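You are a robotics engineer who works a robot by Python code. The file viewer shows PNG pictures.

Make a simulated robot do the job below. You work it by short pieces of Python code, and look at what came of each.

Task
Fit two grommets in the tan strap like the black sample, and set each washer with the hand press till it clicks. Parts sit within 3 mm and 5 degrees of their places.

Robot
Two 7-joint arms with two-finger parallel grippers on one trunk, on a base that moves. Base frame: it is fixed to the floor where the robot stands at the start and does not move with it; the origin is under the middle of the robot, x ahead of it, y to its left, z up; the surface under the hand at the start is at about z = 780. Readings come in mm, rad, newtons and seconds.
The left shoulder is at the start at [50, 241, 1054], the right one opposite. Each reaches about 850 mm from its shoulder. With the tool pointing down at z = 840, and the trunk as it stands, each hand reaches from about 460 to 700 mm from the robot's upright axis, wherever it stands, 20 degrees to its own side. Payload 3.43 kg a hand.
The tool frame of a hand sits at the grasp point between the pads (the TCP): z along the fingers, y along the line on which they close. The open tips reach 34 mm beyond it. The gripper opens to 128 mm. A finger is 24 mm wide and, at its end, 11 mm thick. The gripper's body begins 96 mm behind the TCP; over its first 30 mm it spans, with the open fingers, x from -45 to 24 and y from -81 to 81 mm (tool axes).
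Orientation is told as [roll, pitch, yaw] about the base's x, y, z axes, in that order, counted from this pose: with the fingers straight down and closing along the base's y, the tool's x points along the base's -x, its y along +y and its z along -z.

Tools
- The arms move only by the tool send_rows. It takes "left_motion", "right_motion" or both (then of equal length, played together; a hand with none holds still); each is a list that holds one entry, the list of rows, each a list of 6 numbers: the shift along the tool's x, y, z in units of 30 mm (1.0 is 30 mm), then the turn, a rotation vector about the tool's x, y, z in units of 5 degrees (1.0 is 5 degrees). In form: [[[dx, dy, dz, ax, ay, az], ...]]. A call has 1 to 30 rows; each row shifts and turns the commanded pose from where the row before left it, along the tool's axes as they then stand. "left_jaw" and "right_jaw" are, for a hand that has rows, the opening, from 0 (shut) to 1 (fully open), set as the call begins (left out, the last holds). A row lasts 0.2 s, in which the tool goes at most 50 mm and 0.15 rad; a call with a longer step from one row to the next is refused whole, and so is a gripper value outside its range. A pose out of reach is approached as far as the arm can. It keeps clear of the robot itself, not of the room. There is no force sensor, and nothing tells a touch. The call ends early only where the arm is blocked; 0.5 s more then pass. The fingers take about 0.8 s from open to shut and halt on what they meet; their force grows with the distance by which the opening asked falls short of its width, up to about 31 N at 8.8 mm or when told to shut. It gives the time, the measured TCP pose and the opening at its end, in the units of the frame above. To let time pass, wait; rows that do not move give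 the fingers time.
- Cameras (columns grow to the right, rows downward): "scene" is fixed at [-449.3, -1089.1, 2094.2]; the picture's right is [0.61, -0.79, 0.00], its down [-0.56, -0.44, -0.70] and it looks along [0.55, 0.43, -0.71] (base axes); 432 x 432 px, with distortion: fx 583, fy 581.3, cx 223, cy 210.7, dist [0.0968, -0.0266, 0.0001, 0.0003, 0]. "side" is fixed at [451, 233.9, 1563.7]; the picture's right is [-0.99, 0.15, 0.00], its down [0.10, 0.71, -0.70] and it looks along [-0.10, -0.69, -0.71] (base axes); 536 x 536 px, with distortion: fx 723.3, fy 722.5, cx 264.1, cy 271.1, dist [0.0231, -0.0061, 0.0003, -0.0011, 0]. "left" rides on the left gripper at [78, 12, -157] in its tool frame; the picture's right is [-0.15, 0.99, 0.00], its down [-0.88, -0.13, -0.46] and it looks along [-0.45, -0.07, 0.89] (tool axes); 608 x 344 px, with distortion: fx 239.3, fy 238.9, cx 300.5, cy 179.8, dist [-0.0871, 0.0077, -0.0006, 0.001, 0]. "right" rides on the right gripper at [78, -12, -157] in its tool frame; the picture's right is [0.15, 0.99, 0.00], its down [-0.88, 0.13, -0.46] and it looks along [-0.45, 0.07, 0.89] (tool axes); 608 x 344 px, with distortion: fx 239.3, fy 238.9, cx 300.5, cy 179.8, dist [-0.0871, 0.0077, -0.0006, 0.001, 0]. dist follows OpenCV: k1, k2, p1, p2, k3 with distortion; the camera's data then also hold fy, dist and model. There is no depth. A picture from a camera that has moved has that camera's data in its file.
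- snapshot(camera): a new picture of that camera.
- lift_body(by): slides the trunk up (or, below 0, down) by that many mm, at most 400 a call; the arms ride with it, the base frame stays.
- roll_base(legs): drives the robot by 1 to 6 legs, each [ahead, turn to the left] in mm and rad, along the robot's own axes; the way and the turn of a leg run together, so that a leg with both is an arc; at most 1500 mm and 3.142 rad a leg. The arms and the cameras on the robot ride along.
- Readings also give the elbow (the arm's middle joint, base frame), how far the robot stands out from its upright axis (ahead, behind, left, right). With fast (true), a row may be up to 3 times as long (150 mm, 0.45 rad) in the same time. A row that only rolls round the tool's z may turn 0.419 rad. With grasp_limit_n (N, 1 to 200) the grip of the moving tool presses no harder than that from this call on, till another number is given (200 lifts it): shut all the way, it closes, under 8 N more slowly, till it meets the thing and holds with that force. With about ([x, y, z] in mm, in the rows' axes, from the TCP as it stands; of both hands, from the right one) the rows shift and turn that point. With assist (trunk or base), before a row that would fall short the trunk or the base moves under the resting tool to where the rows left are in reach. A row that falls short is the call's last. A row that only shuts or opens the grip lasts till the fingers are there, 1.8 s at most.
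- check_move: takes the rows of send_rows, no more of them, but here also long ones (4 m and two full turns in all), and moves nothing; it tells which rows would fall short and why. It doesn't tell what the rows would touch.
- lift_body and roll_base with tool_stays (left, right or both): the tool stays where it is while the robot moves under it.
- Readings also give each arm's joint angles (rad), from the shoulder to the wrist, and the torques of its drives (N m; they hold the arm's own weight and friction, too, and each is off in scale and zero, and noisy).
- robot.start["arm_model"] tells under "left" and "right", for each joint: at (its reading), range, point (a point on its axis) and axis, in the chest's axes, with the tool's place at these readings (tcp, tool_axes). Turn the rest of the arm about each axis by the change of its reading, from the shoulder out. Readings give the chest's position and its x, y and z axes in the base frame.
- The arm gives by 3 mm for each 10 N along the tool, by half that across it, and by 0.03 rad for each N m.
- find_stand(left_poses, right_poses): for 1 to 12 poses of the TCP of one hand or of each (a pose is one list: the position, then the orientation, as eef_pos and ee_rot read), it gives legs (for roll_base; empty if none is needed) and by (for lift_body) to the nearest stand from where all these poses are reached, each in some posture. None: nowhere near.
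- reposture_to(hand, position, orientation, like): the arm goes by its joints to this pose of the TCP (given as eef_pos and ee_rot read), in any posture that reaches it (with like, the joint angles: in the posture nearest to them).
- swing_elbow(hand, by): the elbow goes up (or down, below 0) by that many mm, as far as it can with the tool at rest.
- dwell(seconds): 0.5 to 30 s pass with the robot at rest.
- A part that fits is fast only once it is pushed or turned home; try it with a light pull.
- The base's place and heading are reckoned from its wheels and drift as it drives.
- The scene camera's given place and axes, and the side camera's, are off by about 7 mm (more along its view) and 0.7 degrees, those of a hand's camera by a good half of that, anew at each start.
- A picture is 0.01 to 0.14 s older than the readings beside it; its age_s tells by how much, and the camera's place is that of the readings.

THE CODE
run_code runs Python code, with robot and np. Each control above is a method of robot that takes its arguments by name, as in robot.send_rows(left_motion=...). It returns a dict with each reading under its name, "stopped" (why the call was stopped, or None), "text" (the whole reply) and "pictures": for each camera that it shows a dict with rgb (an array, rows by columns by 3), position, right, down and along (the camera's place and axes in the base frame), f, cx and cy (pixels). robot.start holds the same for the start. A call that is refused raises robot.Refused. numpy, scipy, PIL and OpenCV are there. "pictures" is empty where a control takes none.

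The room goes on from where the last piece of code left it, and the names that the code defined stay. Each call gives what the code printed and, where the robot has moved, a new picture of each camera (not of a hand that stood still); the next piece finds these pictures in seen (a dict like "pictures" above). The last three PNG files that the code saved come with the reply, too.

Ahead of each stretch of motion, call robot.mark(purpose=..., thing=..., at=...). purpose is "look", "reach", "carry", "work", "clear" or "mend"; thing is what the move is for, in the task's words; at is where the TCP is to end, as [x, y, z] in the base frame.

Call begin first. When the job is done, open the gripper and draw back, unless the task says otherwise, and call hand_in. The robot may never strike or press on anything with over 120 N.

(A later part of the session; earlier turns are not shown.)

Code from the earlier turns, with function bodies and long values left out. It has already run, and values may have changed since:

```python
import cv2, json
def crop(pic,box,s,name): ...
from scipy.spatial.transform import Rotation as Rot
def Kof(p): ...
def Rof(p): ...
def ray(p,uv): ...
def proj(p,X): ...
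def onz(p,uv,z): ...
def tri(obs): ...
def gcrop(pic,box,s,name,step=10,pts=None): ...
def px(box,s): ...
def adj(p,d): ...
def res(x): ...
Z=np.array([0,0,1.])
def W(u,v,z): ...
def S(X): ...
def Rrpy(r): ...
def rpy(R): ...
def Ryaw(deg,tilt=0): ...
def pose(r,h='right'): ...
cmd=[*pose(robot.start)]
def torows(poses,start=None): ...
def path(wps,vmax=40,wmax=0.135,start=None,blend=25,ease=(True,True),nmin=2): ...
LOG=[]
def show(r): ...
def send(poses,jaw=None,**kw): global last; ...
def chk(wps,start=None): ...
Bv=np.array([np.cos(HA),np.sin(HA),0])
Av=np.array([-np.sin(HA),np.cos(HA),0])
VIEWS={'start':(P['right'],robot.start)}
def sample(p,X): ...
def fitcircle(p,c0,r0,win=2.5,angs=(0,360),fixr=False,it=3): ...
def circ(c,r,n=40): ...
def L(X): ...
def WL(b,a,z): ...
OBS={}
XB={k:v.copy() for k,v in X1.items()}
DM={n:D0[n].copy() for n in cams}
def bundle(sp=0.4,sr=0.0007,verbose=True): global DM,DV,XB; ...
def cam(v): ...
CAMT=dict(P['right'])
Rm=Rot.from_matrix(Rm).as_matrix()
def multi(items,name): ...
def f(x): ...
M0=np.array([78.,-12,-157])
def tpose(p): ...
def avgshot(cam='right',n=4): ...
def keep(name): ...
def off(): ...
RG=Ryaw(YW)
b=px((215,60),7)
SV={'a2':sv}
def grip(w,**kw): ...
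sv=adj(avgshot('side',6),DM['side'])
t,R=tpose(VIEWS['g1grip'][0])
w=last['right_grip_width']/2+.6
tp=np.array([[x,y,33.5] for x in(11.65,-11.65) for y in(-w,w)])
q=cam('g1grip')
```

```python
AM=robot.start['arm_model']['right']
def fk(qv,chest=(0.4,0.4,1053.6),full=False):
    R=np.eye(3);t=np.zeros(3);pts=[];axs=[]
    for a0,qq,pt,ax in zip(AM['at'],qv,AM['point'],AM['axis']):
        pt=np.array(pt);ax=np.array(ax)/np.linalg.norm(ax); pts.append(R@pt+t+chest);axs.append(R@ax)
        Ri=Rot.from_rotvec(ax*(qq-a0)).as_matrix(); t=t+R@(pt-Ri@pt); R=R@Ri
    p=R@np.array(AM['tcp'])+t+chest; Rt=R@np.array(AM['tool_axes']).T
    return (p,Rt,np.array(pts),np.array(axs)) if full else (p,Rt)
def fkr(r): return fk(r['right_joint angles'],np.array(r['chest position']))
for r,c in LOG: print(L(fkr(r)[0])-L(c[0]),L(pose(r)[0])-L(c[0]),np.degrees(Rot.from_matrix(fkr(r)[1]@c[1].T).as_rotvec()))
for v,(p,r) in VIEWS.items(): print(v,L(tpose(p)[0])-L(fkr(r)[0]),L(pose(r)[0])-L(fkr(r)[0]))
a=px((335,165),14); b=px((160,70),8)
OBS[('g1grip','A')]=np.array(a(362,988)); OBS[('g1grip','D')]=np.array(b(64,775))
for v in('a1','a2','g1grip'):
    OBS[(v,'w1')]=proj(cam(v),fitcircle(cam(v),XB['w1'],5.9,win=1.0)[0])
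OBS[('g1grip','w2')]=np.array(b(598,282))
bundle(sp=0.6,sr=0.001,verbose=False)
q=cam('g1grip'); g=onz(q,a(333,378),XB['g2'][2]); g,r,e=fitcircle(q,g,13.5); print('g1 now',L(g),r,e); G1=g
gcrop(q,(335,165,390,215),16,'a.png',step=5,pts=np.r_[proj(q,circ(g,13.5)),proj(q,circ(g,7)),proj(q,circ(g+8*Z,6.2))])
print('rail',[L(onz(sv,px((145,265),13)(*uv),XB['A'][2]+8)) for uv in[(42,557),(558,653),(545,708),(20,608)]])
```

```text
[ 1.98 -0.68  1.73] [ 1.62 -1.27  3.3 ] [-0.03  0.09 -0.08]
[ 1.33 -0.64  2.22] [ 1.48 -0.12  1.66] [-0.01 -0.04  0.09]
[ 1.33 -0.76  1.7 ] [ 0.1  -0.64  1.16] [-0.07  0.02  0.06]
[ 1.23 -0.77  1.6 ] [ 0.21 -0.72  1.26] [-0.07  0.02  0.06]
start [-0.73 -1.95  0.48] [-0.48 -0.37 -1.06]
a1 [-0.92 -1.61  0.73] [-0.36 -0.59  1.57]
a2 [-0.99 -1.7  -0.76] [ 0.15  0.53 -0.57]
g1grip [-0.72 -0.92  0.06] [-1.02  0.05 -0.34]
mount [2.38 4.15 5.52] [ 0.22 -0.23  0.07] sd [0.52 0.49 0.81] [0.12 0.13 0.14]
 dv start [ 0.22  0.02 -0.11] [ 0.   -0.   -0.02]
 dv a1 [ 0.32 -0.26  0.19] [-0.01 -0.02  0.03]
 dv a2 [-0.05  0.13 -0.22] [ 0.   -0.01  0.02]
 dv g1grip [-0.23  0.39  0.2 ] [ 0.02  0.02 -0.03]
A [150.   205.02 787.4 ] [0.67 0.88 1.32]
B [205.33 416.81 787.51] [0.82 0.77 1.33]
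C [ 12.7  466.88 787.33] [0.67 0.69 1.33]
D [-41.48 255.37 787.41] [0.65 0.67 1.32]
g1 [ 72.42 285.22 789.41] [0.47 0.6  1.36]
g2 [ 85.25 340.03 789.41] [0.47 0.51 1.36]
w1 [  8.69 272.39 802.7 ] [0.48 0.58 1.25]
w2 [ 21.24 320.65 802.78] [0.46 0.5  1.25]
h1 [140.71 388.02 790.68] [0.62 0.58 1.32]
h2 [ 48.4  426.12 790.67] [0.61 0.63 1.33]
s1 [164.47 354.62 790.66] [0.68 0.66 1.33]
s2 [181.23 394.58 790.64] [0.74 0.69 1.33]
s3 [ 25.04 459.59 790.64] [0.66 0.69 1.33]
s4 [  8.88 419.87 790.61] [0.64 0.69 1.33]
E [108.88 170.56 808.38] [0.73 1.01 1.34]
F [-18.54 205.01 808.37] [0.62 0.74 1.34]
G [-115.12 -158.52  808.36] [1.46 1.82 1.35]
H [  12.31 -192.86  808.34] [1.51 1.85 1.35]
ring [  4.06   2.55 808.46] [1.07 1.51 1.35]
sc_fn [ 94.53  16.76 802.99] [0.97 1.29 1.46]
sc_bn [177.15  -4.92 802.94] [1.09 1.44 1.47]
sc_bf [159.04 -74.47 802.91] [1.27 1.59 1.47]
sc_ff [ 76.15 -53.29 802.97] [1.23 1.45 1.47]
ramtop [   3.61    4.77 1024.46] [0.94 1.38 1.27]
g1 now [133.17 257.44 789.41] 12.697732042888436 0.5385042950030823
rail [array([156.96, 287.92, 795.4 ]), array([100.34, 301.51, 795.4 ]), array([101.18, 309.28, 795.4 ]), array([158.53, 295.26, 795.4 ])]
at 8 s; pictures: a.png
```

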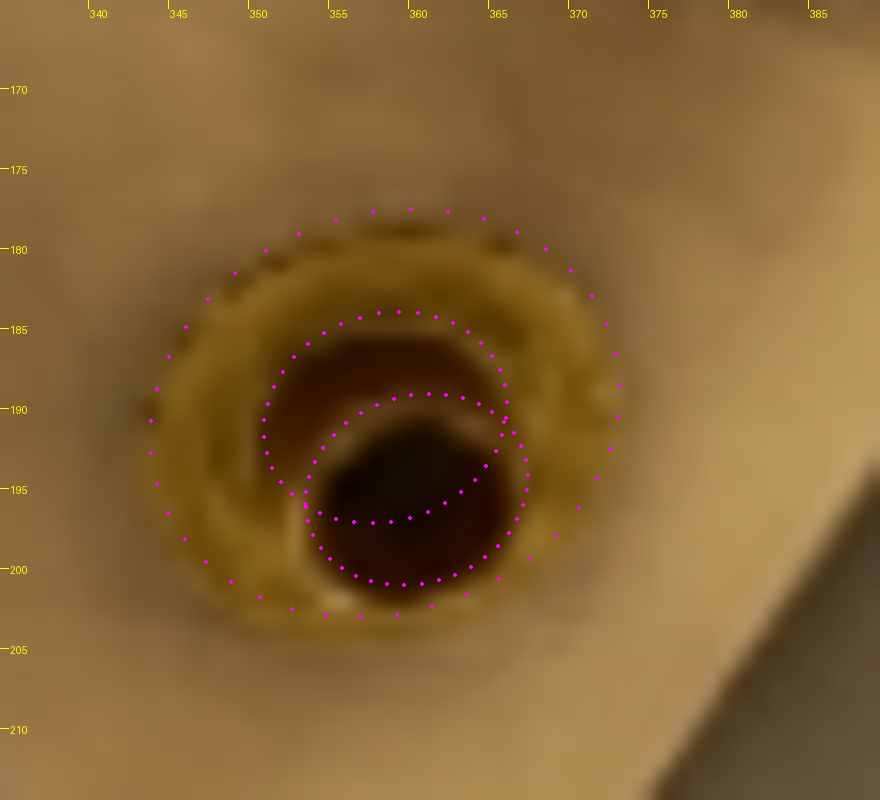

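```python
OFK=-0.84*Bv-1.55*Av+0.1*Z
def true(r=None):
    p,R=fkr(r or last); return p+OFK,R
def fkcam(p,r):
    t,R=true(r); q=dict(p); q['position']=t+R@M0; q['right'],q['down'],q['along']=Rm@R.T; return q
RAW={k:v for k,v in VIEWS.items()}
Rm=Rot.from_matrix(np.mean([Rof(p)@fkr(r)[1] for p,r in RAW.values()],0)).as_matrix(); CAMT.update(right=Rm[0],down=Rm[1],along=Rm[2])
for k,(p,r) in RAW.items(): VIEWS[k]=(fkcam(p,r),r)
def show(r):
    p,R=true(r); print('t',r['clock'],'stopped',r['stopped'],'L',L(p),'true-cmd',L(p)-L(cmd[0]),'read-cmd',L(pose(r)[0])-L(cmd[0]),'roterr',np.degrees(Rot.from_matrix(R@cmd[1].T).as_rotvec()),'grip',r['right_grip_width'],'chestz',r['chest position'][2]); print('  q',r['right_joint angles'],'tau',r['right_joint torques'])
def keep(name):
    p=avgshot(); RAW[name]=(p,last); VIEWS[name]=(fkcam(p,last),last); print(name,'camgiven-fk',L(p['position'])-L(VIEWS[name][0]['position'])); return cam(name)
OC=0.5*Bv-2.25*Av+1.8*Z   # true minus commanded, in free air
DV={}
bundle(sp=0.3,sr=0.0007,verbose=False)
G1=onz(cam('g1grip'),(358.2,191.4),XB['g2'][2]); print(L(G1))
robot.mark(purpose='mend',thing='first grommet',at=[float(G1[0]),float(G1[1]),821.])
p0=cmd[0].copy()
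r=send(path([(p0+24*Z,RG),(np.array([G1[0],G1[1],846])-OC+2*Z,RG),(np.array([G1[0],G1[1],840])-OC,RG)],vmax=25,blend=15),jaw=21,grasp_limit_n=6)
q=keep('b1')
gcrop(q,(255,110,345,200),10,'a.png',pts=np.r_[proj(q,circ(G1,13.5)),proj(q,circ(G1+8*Z,6.4))])
```

```text
mount [2.82 4.34 5.39] [ 0.27 -0.16  0.06] sd [0.45 0.43 0.76] [0.09 0.1  0.13]
 dv start [-0.03  0.04 -0.03] [ 0.    0.01 -0.  ]
 dv a1 [ 0.33 -0.02 -0.05] [-0.   -0.04  0.01]
 dv a2 [-0.2   0.05  0.2 ] [0.01 0.01 0.01]
 dv g1grip [-0.1  -0.04 -0.11] [-0.    0.01 -0.01]
A [149.75 205.01 787.9 ] [0.56 0.76 1.15]
B [205.   416.35 788.01] [0.68 0.66 1.16]
C [ 12.8  466.68 787.83] [0.61 0.59 1.15]
D [-41.5  255.52 787.92] [0.54 0.56 1.13]
g1 [ 72.36 285.21 789.88] [0.36 0.48 1.18]
g2 [ 85.21 339.99 789.89] [0.36 0.38 1.18]
w1 [  8.67 272.41 803.11] [0.38 0.46 1.08]
w2 [ 21.27 320.66 803.18] [0.35 0.37 1.08]
h1 [140.56 387.87 791.16] [0.52 0.46 1.15]
h2 [ 48.42 425.95 791.15] [0.54 0.51 1.16]
s1 [164.2  354.42 791.13] [0.55 0.56 1.16]
s2 [180.95 394.26 791.1 ] [0.61 0.59 1.16]
s3 [ 25.12 459.38 791.12] [0.6  0.58 1.16]
s4 [  8.97 419.75 791.08] [0.57 0.59 1.16]
E [108.63 170.64 808.75] [0.65 0.91 1.19]
F [-18.63 205.24 808.74] [0.53 0.63 1.19]
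G [-115.26 -157.89  808.72] [1.37 1.64 1.21]
H [  11.84 -192.32  808.71] [1.41 1.6  1.21]
ring [  3.86   2.93 808.83] [1.01 1.39 1.21]
sc_fn [ 94.18  17.06 803.41] [0.9  1.13 1.32]
sc_bn [176.68  -4.68 803.36] [1.02 1.26 1.34]
sc_bf [158.54 -74.14 803.33] [1.2  1.4  1.33]
sc_ff [ 75.75 -52.9  803.39] [1.17 1.26 1.33]
ramtop [   3.3     5.1  1024.48] [0.86 1.25 1.19]
[132.83 256.65 789.89]
t 9.3 stopped None L [133.35 257.58 839.88] true-cmd [ 1.02 -1.32  1.68] read-cmd [ 1.44 -0.38  1.9 ] roterr [0.08 0.05 0.16] grip 21.1 chestz 1053.6
  q [-0.756, 2.206, 0.332, 1.395, -0.993, 1.187, -1.374] tau [10.71, 6.58, 4.04, -3.15, -0.02, -0.04, 0.06]
b1 camgiven-fk [-0.38 -0.1   0.21]
at 9 s; pictures: scene, right, side, a.png
```

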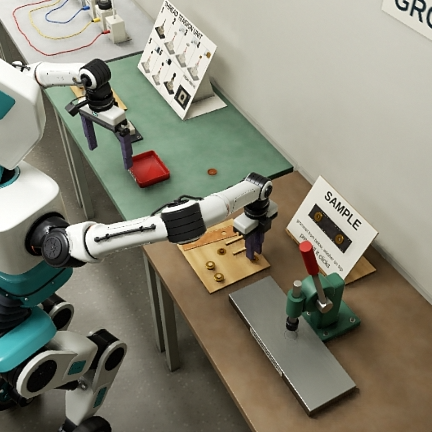

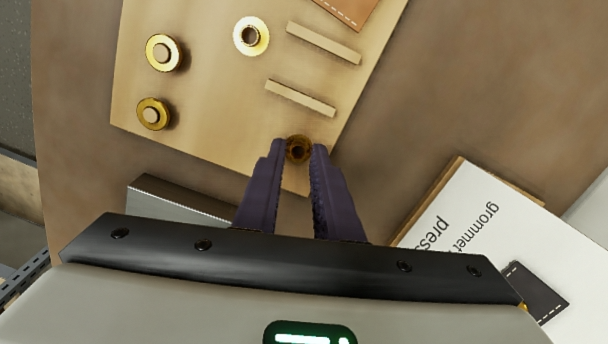

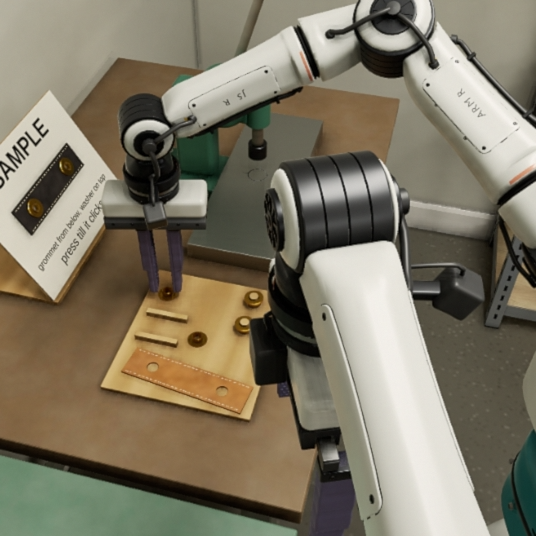

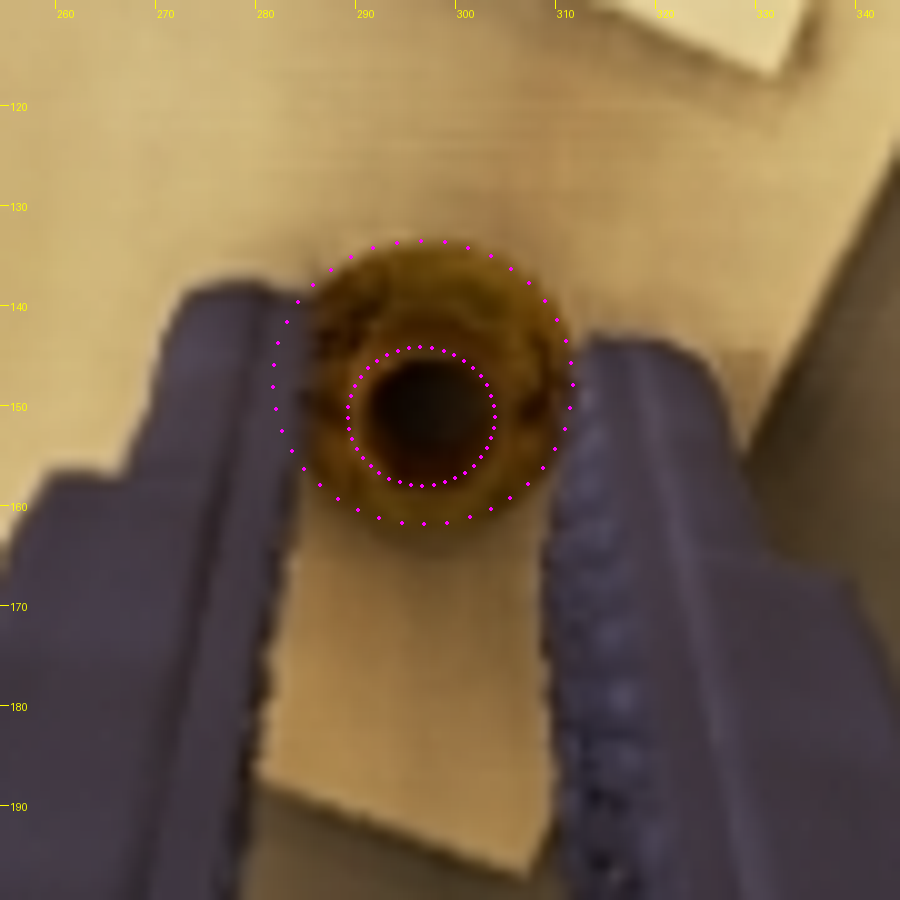

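```python
oc=true()[0]-cmd[0]
r=send(path([(WL(133.7,256.4,825)-oc,RG,8),(WL(133.7,256.4,819.5)-oc,RG,3)],blend=12))
q=keep('b2')
gcrop(q,(255,110,345,200),10,'a.png')
```

```text
t 10.6 stopped None L [132.98 254.44 823.42] true-cmd [ 0.3  -3.28  5.6 ] read-cmd [ 0.51 -0.71  5.38] roterr [-0.08  0.04  0.08] grip 20.8 chestz 1054.5
  q [-0.794, 2.203, 0.33, 1.396, -1.0, 1.147, -1.372] tau [6.83, 6.28, 3.36, -1.99, 0.24, -0.63, 0.02]
b2 camgiven-fk [ 0.6   1.7  -0.01]
at 11 s; pictures: scene, right, side, a.png
```

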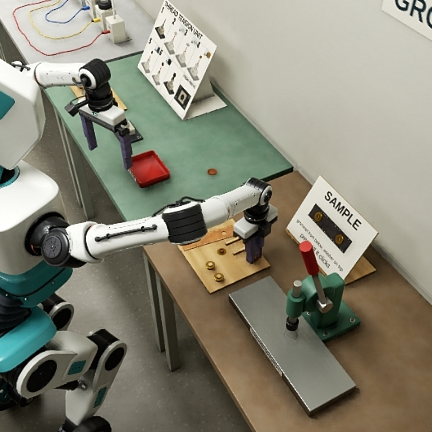

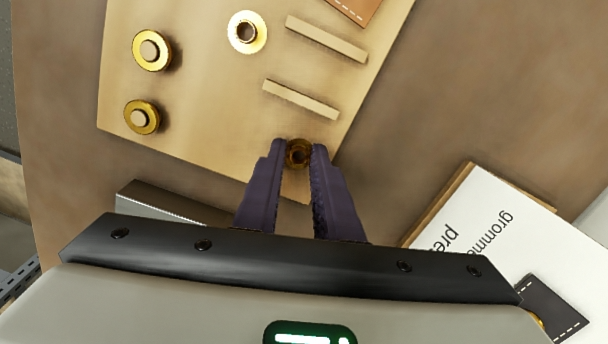

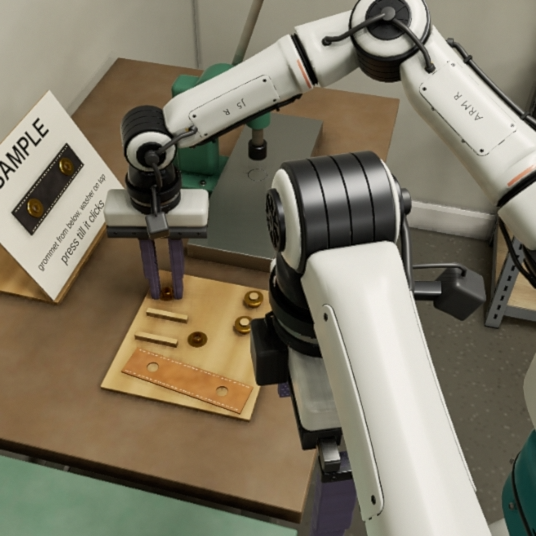

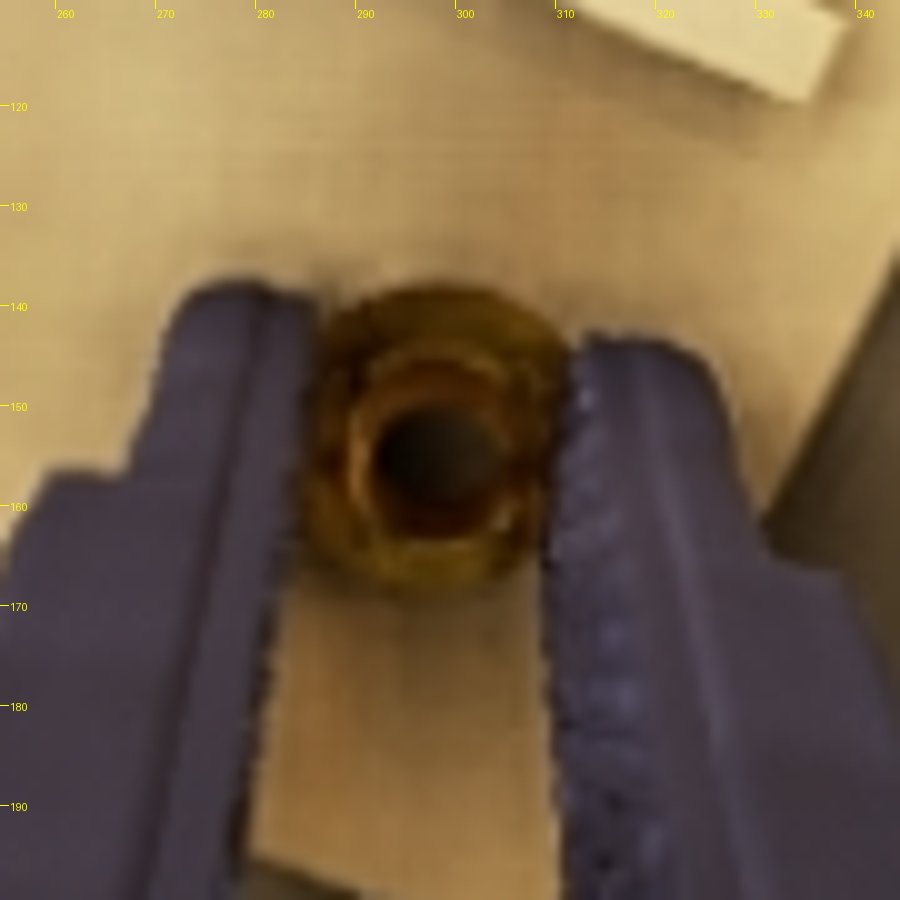

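```python
r=send([(cmd[0]+2.2*Z,RG),(cmd[0]+4.3*Z,RG)])
r=grip(12,grasp_limit_n=5)
q=keep('b3')
gcrop(q,(255,110,345,200),10,'a.png')
sv=adj(avgshot('side',6),DM['side']); gcrop(sv,(140,260,200,320),14,'b.png')
```

```text
t 11.4 stopped None L [132.52 257.38 824.19] true-cmd [-0.15 -0.34  2.07] read-cmd [1.15 0.4  2.08] roterr [ 0.04 -0.05  0.05] grip 21.0 chestz 1053.9
  q [-0.787, 2.201, 0.328, 1.401, -1.0, 1.148, -1.37] tau [9.96, 6.8, 4.64, -3.45, 0.12, 0.13, 0.0]
t 12.6 stopped None L [132.78 256.99 824.44] true-cmd [ 0.1  -0.73  2.33] read-cmd [0.98 0.17 2.38] roterr [ 0.03 -0.08  0.01] grip 14.1 chestz 1054.0
  q [-0.787, 2.201, 0.328, 1.4, -1.0, 1.148, -1.37] tau [10.32, 7.27, 4.37, -3.22, 0.07, 0.0, -0.01]
b3 camgiven-fk [ 1.45 -0.07 -0.78]
at 13 s; pictures: scene, right, side, a.png, b.png
```

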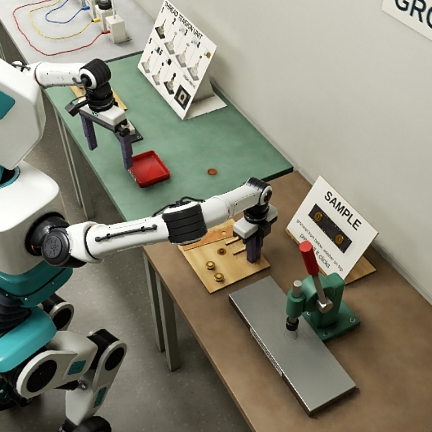

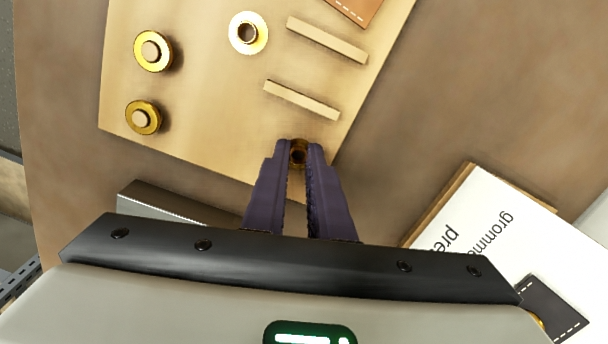

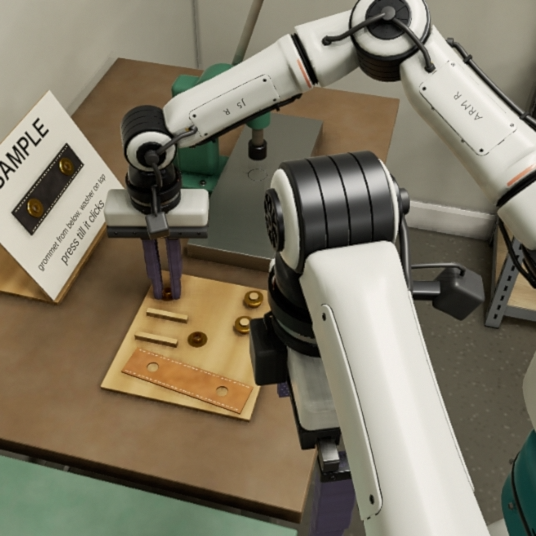

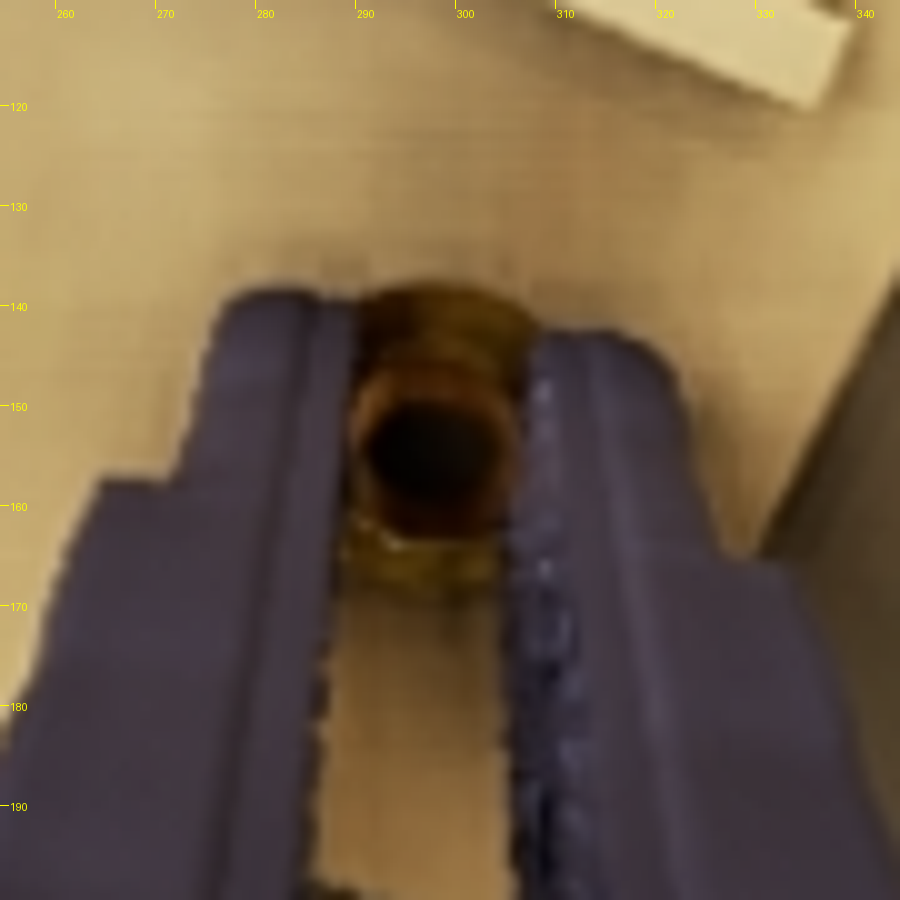

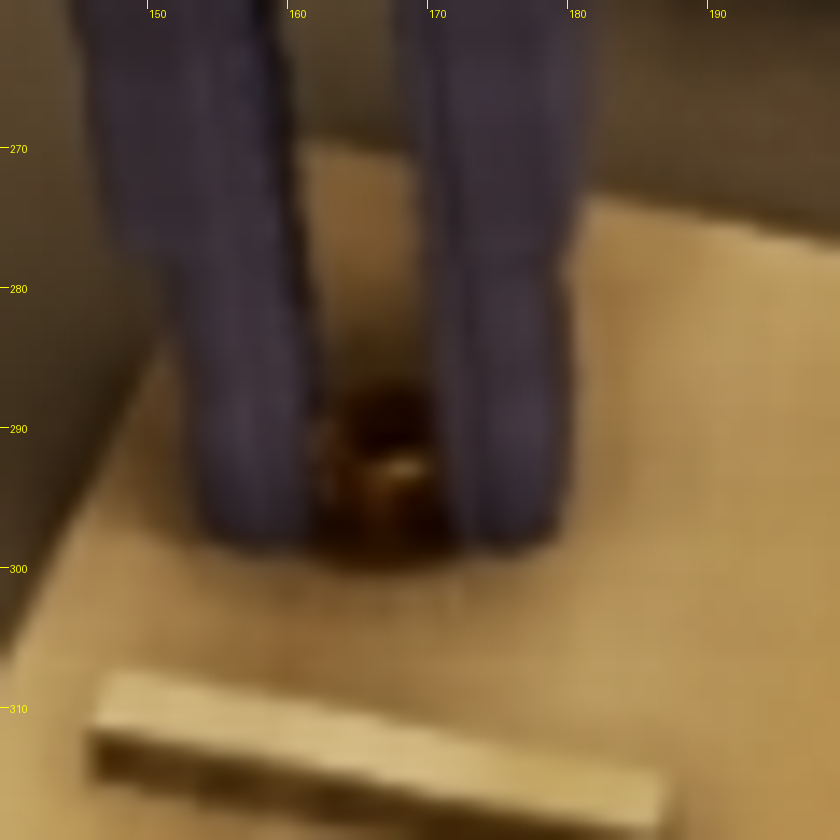

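```python
OC=0.5*Bv-1.3*Av+1.9*Z
T1=WL(3.5,183.5,0)
robot.mark(purpose='carry',thing='first grommet',at=[float(T1[0]),float(T1[1]),845.])
p0=cmd[0].copy()
r=send(path([(p0+42*Z,RG,18),(T1+868*Z-OC,RG,30),(T1+853*Z-OC,RG,12)],blend=22))
q=keep('c1')
crop(q,(0,0,608,344),2,'a.png'); gcrop(q,(255,110,345,200),10,'b.png')
sv=adj(avgshot('side',6),DM['side']); SV['c1']=sv; gcrop(sv,(170,130,310,280),7,'c.png')
```

```text
t 15.2 stopped None L [  3.02 184.14 852.92] true-cmd [ 0.02 -0.66  1.82] read-cmd [ 0.79 -0.97  1.8 ] roterr [-0.06 -0.04  0.12] grip 14.1 chestz 1053.9
  q [0.23, 1.939, -0.447, 1.772, -1.25, 1.314, -1.391] tau [4.32, 11.54, 5.5, -2.42, 0.02, 0.14, 0.05]
c1 camgiven-fk [ 1.69 -0.77 -0.14]
at 15 s; pictures: scene, right, side, a.png, b.png, c.png
```

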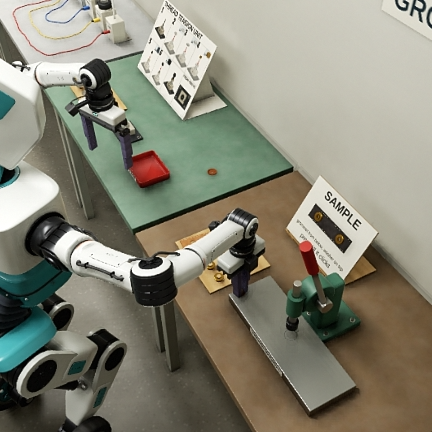

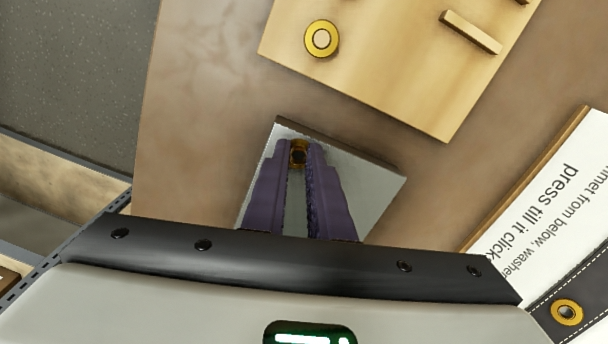

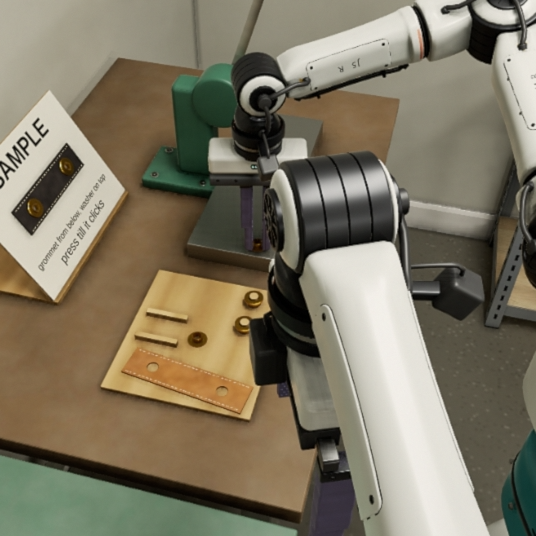

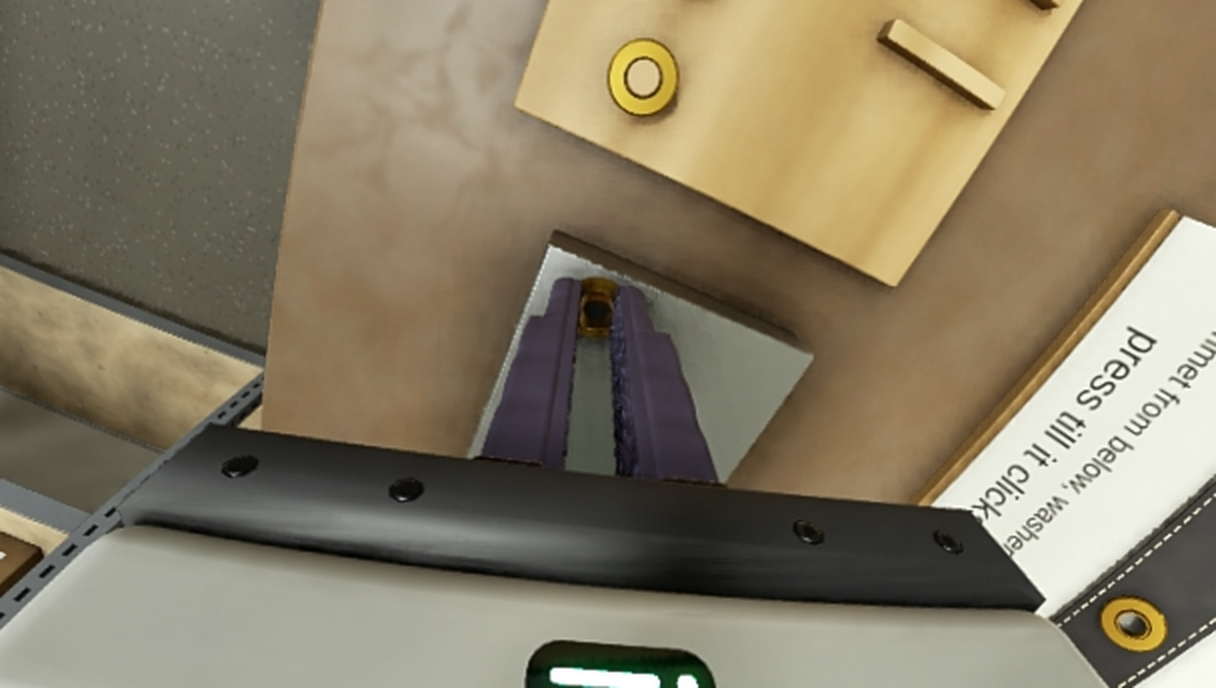

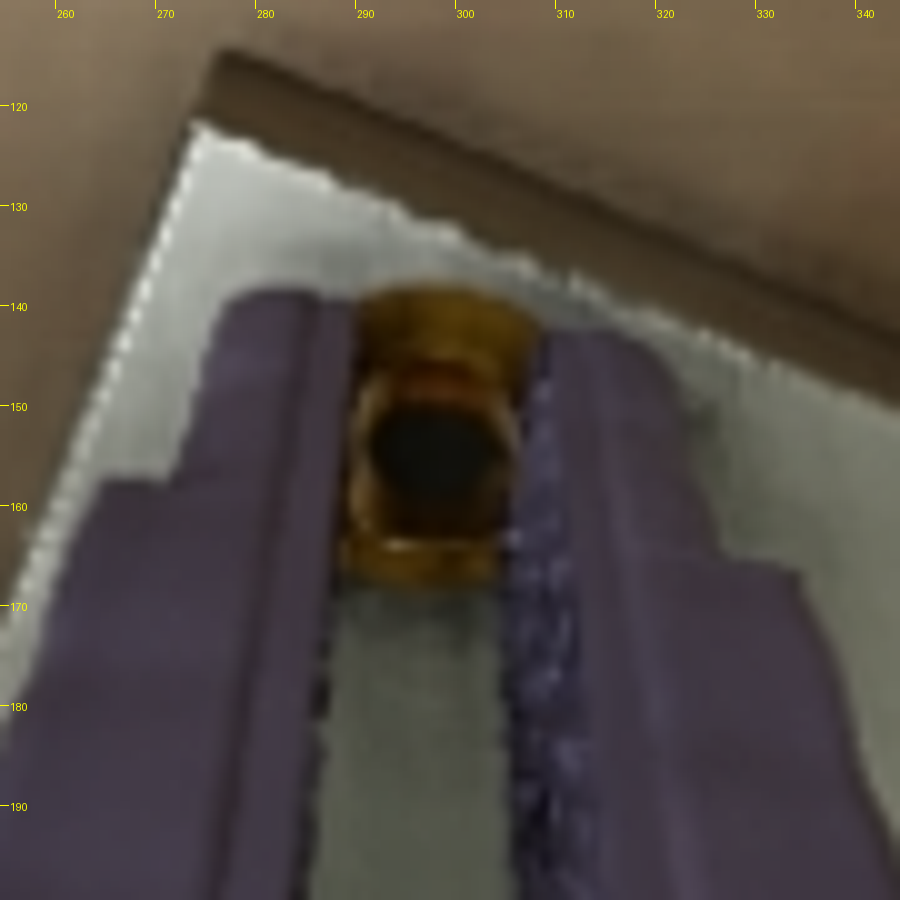

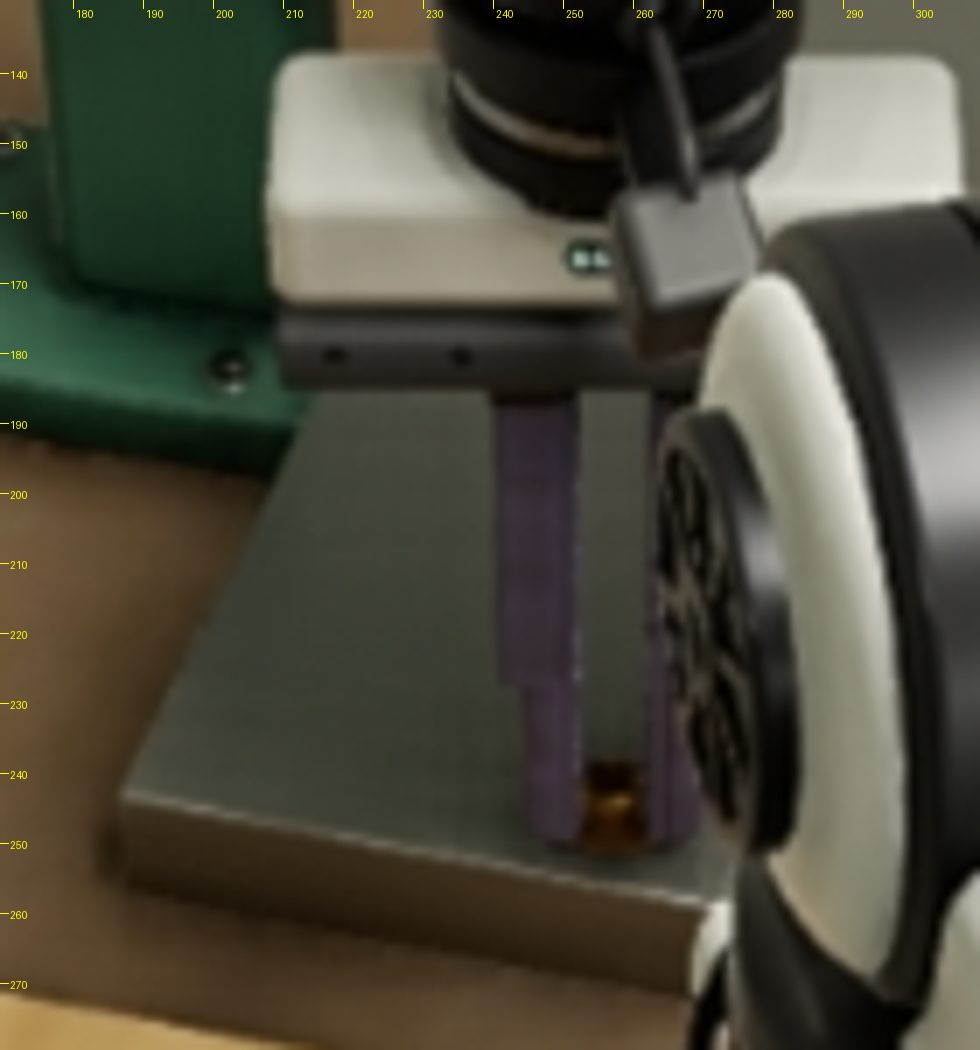

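```python
def corner(p,uv,w=4):
    g=cv2.cvtColor(p['rgb'],cv2.COLOR_RGB2GRAY); c=np.array([[uv]],np.float32)
    return cv2.cornerSubPix(g,c,(w,w),(-1,-1),(3,50,0.01))[0,0].astype(float)
q=cam('c1')
for k,uv in dict(F=(273.7,121.3),E=(405.8,176),A=(446.3,143),D=(257,52)).items(): print(k,uv,corner(q,uv),proj(q,XB[k])); OBS[('c1',k)]=np.array(uv) if k in'EF' else corner(q,uv)
OBS[('c1','w1')]=proj(q,fitcircle(q,XB['w1'],5.9,win=1.0)[0])
for v in('b1','b3'):
    qq=cam(v)
    OBS[(v,'w1')]=proj(qq,fitcircle(qq,XB['w1'],5.9,win=1.0)[0]); OBS[(v,'D')]=corner(qq,proj(qq,XB['D'])); OBS[(v,'F')]=corner(qq,proj(qq,XB['F']),3)
    OBS[(v,'g2')]=proj(qq,fitcircle(qq,XB['g2'],13.5)[0])
bundle(sp=0.4,sr=0.0007,verbose=True)
```

```text
F (273.7, 121.3) [274.52 122.03] [275.34 122.19]
E (405.8, 176) [406.8  177.21] [405.65 178.85]
A (446.3, 143) [446.77 143.06] [447.37 144.27]
D (257, 52) [257.01  52.62] [256.92  53.12]
mount [2.59 4.46 5.43] [ 0.24 -0.21  0.03] sd [0.41 0.44 0.76] [0.1  0.09 0.12]
 dv start [-0.08  0.11 -0.05] [ 0.01  0.01 -0.  ]
 dv a1 [ 0.27 -0.16 -0.17] [-0.01 -0.02  0.02]
 dv a2 [-0.24 -0.19  0.2 ] [-0.    0.01  0.  ]
 dv g1grip [-0.08 -0.35 -0.06] [-0.01  0.   -0.  ]
 dv b1 [-0.02 -0.02  0.04] [ 0.    0.   -0.01]
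 dv b3 [-0.36  0.29  0.27] [0.01 0.   0.01]
 dv c1 [ 0.32  0.54 -0.22] [ 0.01 -0.01 -0.01]
side {'A': [0.4, 0.0], 'B': [-0.1, 0.5], 'C': [0.1, -0.1], 'g1': [-0.0, -0.2], 'g2': [0.0, -0.2], 'w1': [0.1, 0.0], 'w2': [-0.1, 0.3], 'h1': [-0.0, 0.0], 'h2': [-0.0, -0.0], 's1': [-0.1, -0.0], 's2': [-0.1, -0.1], 's3': [-0.1, 0.1], 's4': [0.1, -0.3], 'E': [-0.0, 0.6], 'G': [-0.1, -0.2], 'ring': [-0.0, 0.4], 'sc_fn': [-0.0, 0.1], 'sc_bn': [0.1, -0.1], 'sc_bf': [0.1, -0.1]}
left {'A': [0.1, 0.1], 'C': [-0.2, 0.2], 'D': [-0.1, -0.0], 'g1': [-0.0, -0.2], 'g2': [0.3, -0.2], 'w1': [-0.2, 0.2], 'w2': [0.1, -0.1], 'h2': [0.2, 0.1], 's3': [-0.3, 0.1], 's4': [0.2, -0.1]}
scene {'A': [0.1, -0.1], 'B': [-0.0, 0.1], 'C': [-0.1, -0.5], 'D': [-0.4, 0.2], 'g1': [0.4, 0.2], 'g2': [0.1, 0.2], 'w1': [-0.1, -0.4], 'w2': [0.0, -0.2], 'h1': [0.2, 0.3], 'h2': [0.1, 0.1], 'E': [-0.3, -0.4], 'F': [-0.3, 0.0], 'G': [-0.2, 0.0], 'H': [0.1, -0.6], 'sc_fn': [0.5, 0.0], 'sc_bf': [-0.0, -0.2], 'sc_ff': [-0.1, 0.4], 'ramtop': [0.0, -0.0], 'ring': [0.1, 0.4]}
start {'B': [-0.3, -0.3], 'C': [0.2, 0.1], 'D': [-0.4, 0.7], 'g1': [0.0, 0.2], 'g2': [-0.0, 0.2], 'w1': [0.0, -0.2], 'w2': [-0.1, -0.2], 'h1': [0.1, 0.0], 'h2': [-0.0, -0.2], 's1': [-0.1, 0.2], 's2': [-0.1, 0.1], 's3': [0.2, -0.1], 's4': [0.1, 0.4], 'F': [0.0, -0.3], 'H': [-0.1, -0.2], 'sc_fn': [0.2, -0.2], 'sc_bn': [0.0, 0.2], 'sc_ff': [0.0, 0.2], 'ramtop': [0.0, -0.0]}
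a1 {'B': [-0.0, 0.1], 'D': [0.4, 0.1], 's1': [-0.2, -0.1], 's2': [-0.1, -0.1], 'h1': [0.3, -0.3], 'F': [-0.2, 0.3], 'g1': [0.0, -0.1], 'g2': [0.1, -0.1], 'w1': [0.0, 0.2], 'w2': [0.0, -0.0]}
a2 {'g1': [-0.0, -0.1], 'g2': [0.1, -0.0], 'h1': [-0.3, 0.0], 'w1': [-0.0, -0.0], 'w2': [0.0, 0.0]}
g1grip {'g2': [0.0, -0.1], 'h1': [0.0, 0.1], 'A': [0.1, -0.1], 'D': [0.1, -0.1], 'w1': [-0.2, -0.0], 'w2': [-0.1, 0.1]}
c1 {'F': [0.7, 0.1], 'E': [-0.0, 0.4], 'A': [0.0, 0.1], 'D': [-0.2, -0.3], 'w1': [0.0, -0.1]}
b1 {'w1': [0.0, -0.0], 'D': [-0.1, 0.1], 'F': [-0.1, -0.2], 'g2': [0.1, 0.1]}
b3 {'w1': [0.1, 0.0], 'D': [0.0, 0.1], 'F': [0.0, -0.1], 'g2': [-0.3, 0.1]}
tool [[-0.1, -0.1], [-0.1, 0.2], [0.2, -0.0], [0.3, 0.0], [0.5, -1.2], [-0.1, 0.3], [-0.3, 0.3]]
A [149.7  205.41 787.61] [0.47 0.58 1.  ]
B [205.12 416.69 787.69] [0.61 0.61 1.01]
C [ 12.76 467.04 787.51] [0.6  0.59 1.01]
D [-41.37 255.75 787.59] [0.47 0.45 0.98]
g1 [ 72.32 285.38 789.42] [0.34 0.44 1.04]
g2 [ 85.25 340.27 789.41] [0.33 0.36 1.03]
w1 [  8.53 272.61 802.79] [0.34 0.39 0.93]
w2 [ 21.18 320.89 802.86] [0.35 0.37 0.95]
h1 [140.65 388.19 790.76] [0.47 0.44 1.05]
h2 [ 48.41 426.27 790.75] [0.53 0.53 1.06]
s1 [164.28 354.68 790.72] [0.52 0.53 1.06]
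s2 [181.07 394.57 790.7 ] [0.58 0.56 1.06]
s3 [ 25.1  459.71 790.72] [0.59 0.59 1.06]
s4 [  8.92 420.05 790.69] [0.57 0.6  1.07]
E [108.52 172.56 808.74] [0.5  0.77 1.01]
F [-19.11 205.29 808.75] [0.49 0.51 0.98]
G [-115.43 -157.17  808.72] [1.22 1.49 1.02]
H [  11.61 -191.61  808.7 ] [1.24 1.38 1.02]
ring [  3.72   3.52 808.82] [0.9  1.25 1.02]
sc_fn [ 94.05  17.5  803.18] [0.79 1.03 1.2 ]
sc_bn [176.53  -4.24 803.12] [0.92 1.12 1.22]
sc_bf [158.39 -73.51 803.1 ] [1.07 1.24 1.21]
sc_ff [ 75.51 -52.46 803.16] [1.06 1.11 1.21]
ramtop [   3.16    5.57 1024.52] [0.77 1.15 1.15]
at 15 s; pictures: none, as the robot has not moved
```

```python
oc=true()[0]-cmd[0]
r=send(path([(WL(3.3,184,845.0)-oc,RG,4)],blend=10))
r=grip(21)
q=keep('c2'); gcrop(q,(255,110,345,200),10,'a.png')
g2=XB['g2']
robot.mark(purpose='reach',thing='second grommet',at=[float(g2[0]),float(g2[1]),824.])
p0=cmd[0].copy()
r=send(path([(p0+24*Z,RG,15),(np.array([g2[0],g2[1],860])-OC,RG,32),(np.array([g2[0],g2[1],840])-OC,RG,14)],blend=20))
q=keep('d1')
gcrop(q,(255,110,345,200),10,'b.png',pts=np.r_[proj(q,circ(g2,13.5)),proj(q,circ(g2+8*Z,6.4))])
```

```text
t 16.0 stopped None L [  3.19 182.99 845.55] true-cmd [-0.09 -1.67  2.37] read-cmd [ 1.5  -0.69  1.92] roterr [-0.07  0.14  0.03] grip 14.1 chestz 1054.0
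  q [0.22, 1.927, -0.452, 1.768, -1.262, 1.304, -1.389] tau [4.25, 10.93, 5.38, -2.24, -0.07, -0.04, 0.0]
t 16.6 stopped None L [  3.3  182.91 845.45] true-cmd [ 0.02 -1.75  2.27] read-cmd [ 1.61 -0.77  1.92] roterr [-0.07  0.14  0.03] grip 21.0 chestz 1053.9
  q [0.22, 1.927, -0.452, 1.768, -1.262, 1.304, -1.389] tau [5.2, 12.24, 5.17, -1.81, 0.06, 0.05, 0.04]
c2 camgiven-fk [ 1.7  -0.11  0.34]
t 19.1 stopped None L [ 85.08 342.04 839.83] true-cmd [0.33 0.47 1.73] read-cmd [1.72 0.43 2.4 ] roterr [-0.01  0.09  0.13] grip 21.0 chestz 1053.9
  q [-0.648, 2.203, 0.358, 1.749, -1.11, 1.141, -1.035] tau [9.97, 5.93, 4.69, -2.41, -0.08, -0.07, 0.01]
d1 camgiven-fk [ 0.96  0.06 -0.33]
at 19 s; pictures: scene, right, side, a.png, b.png
```

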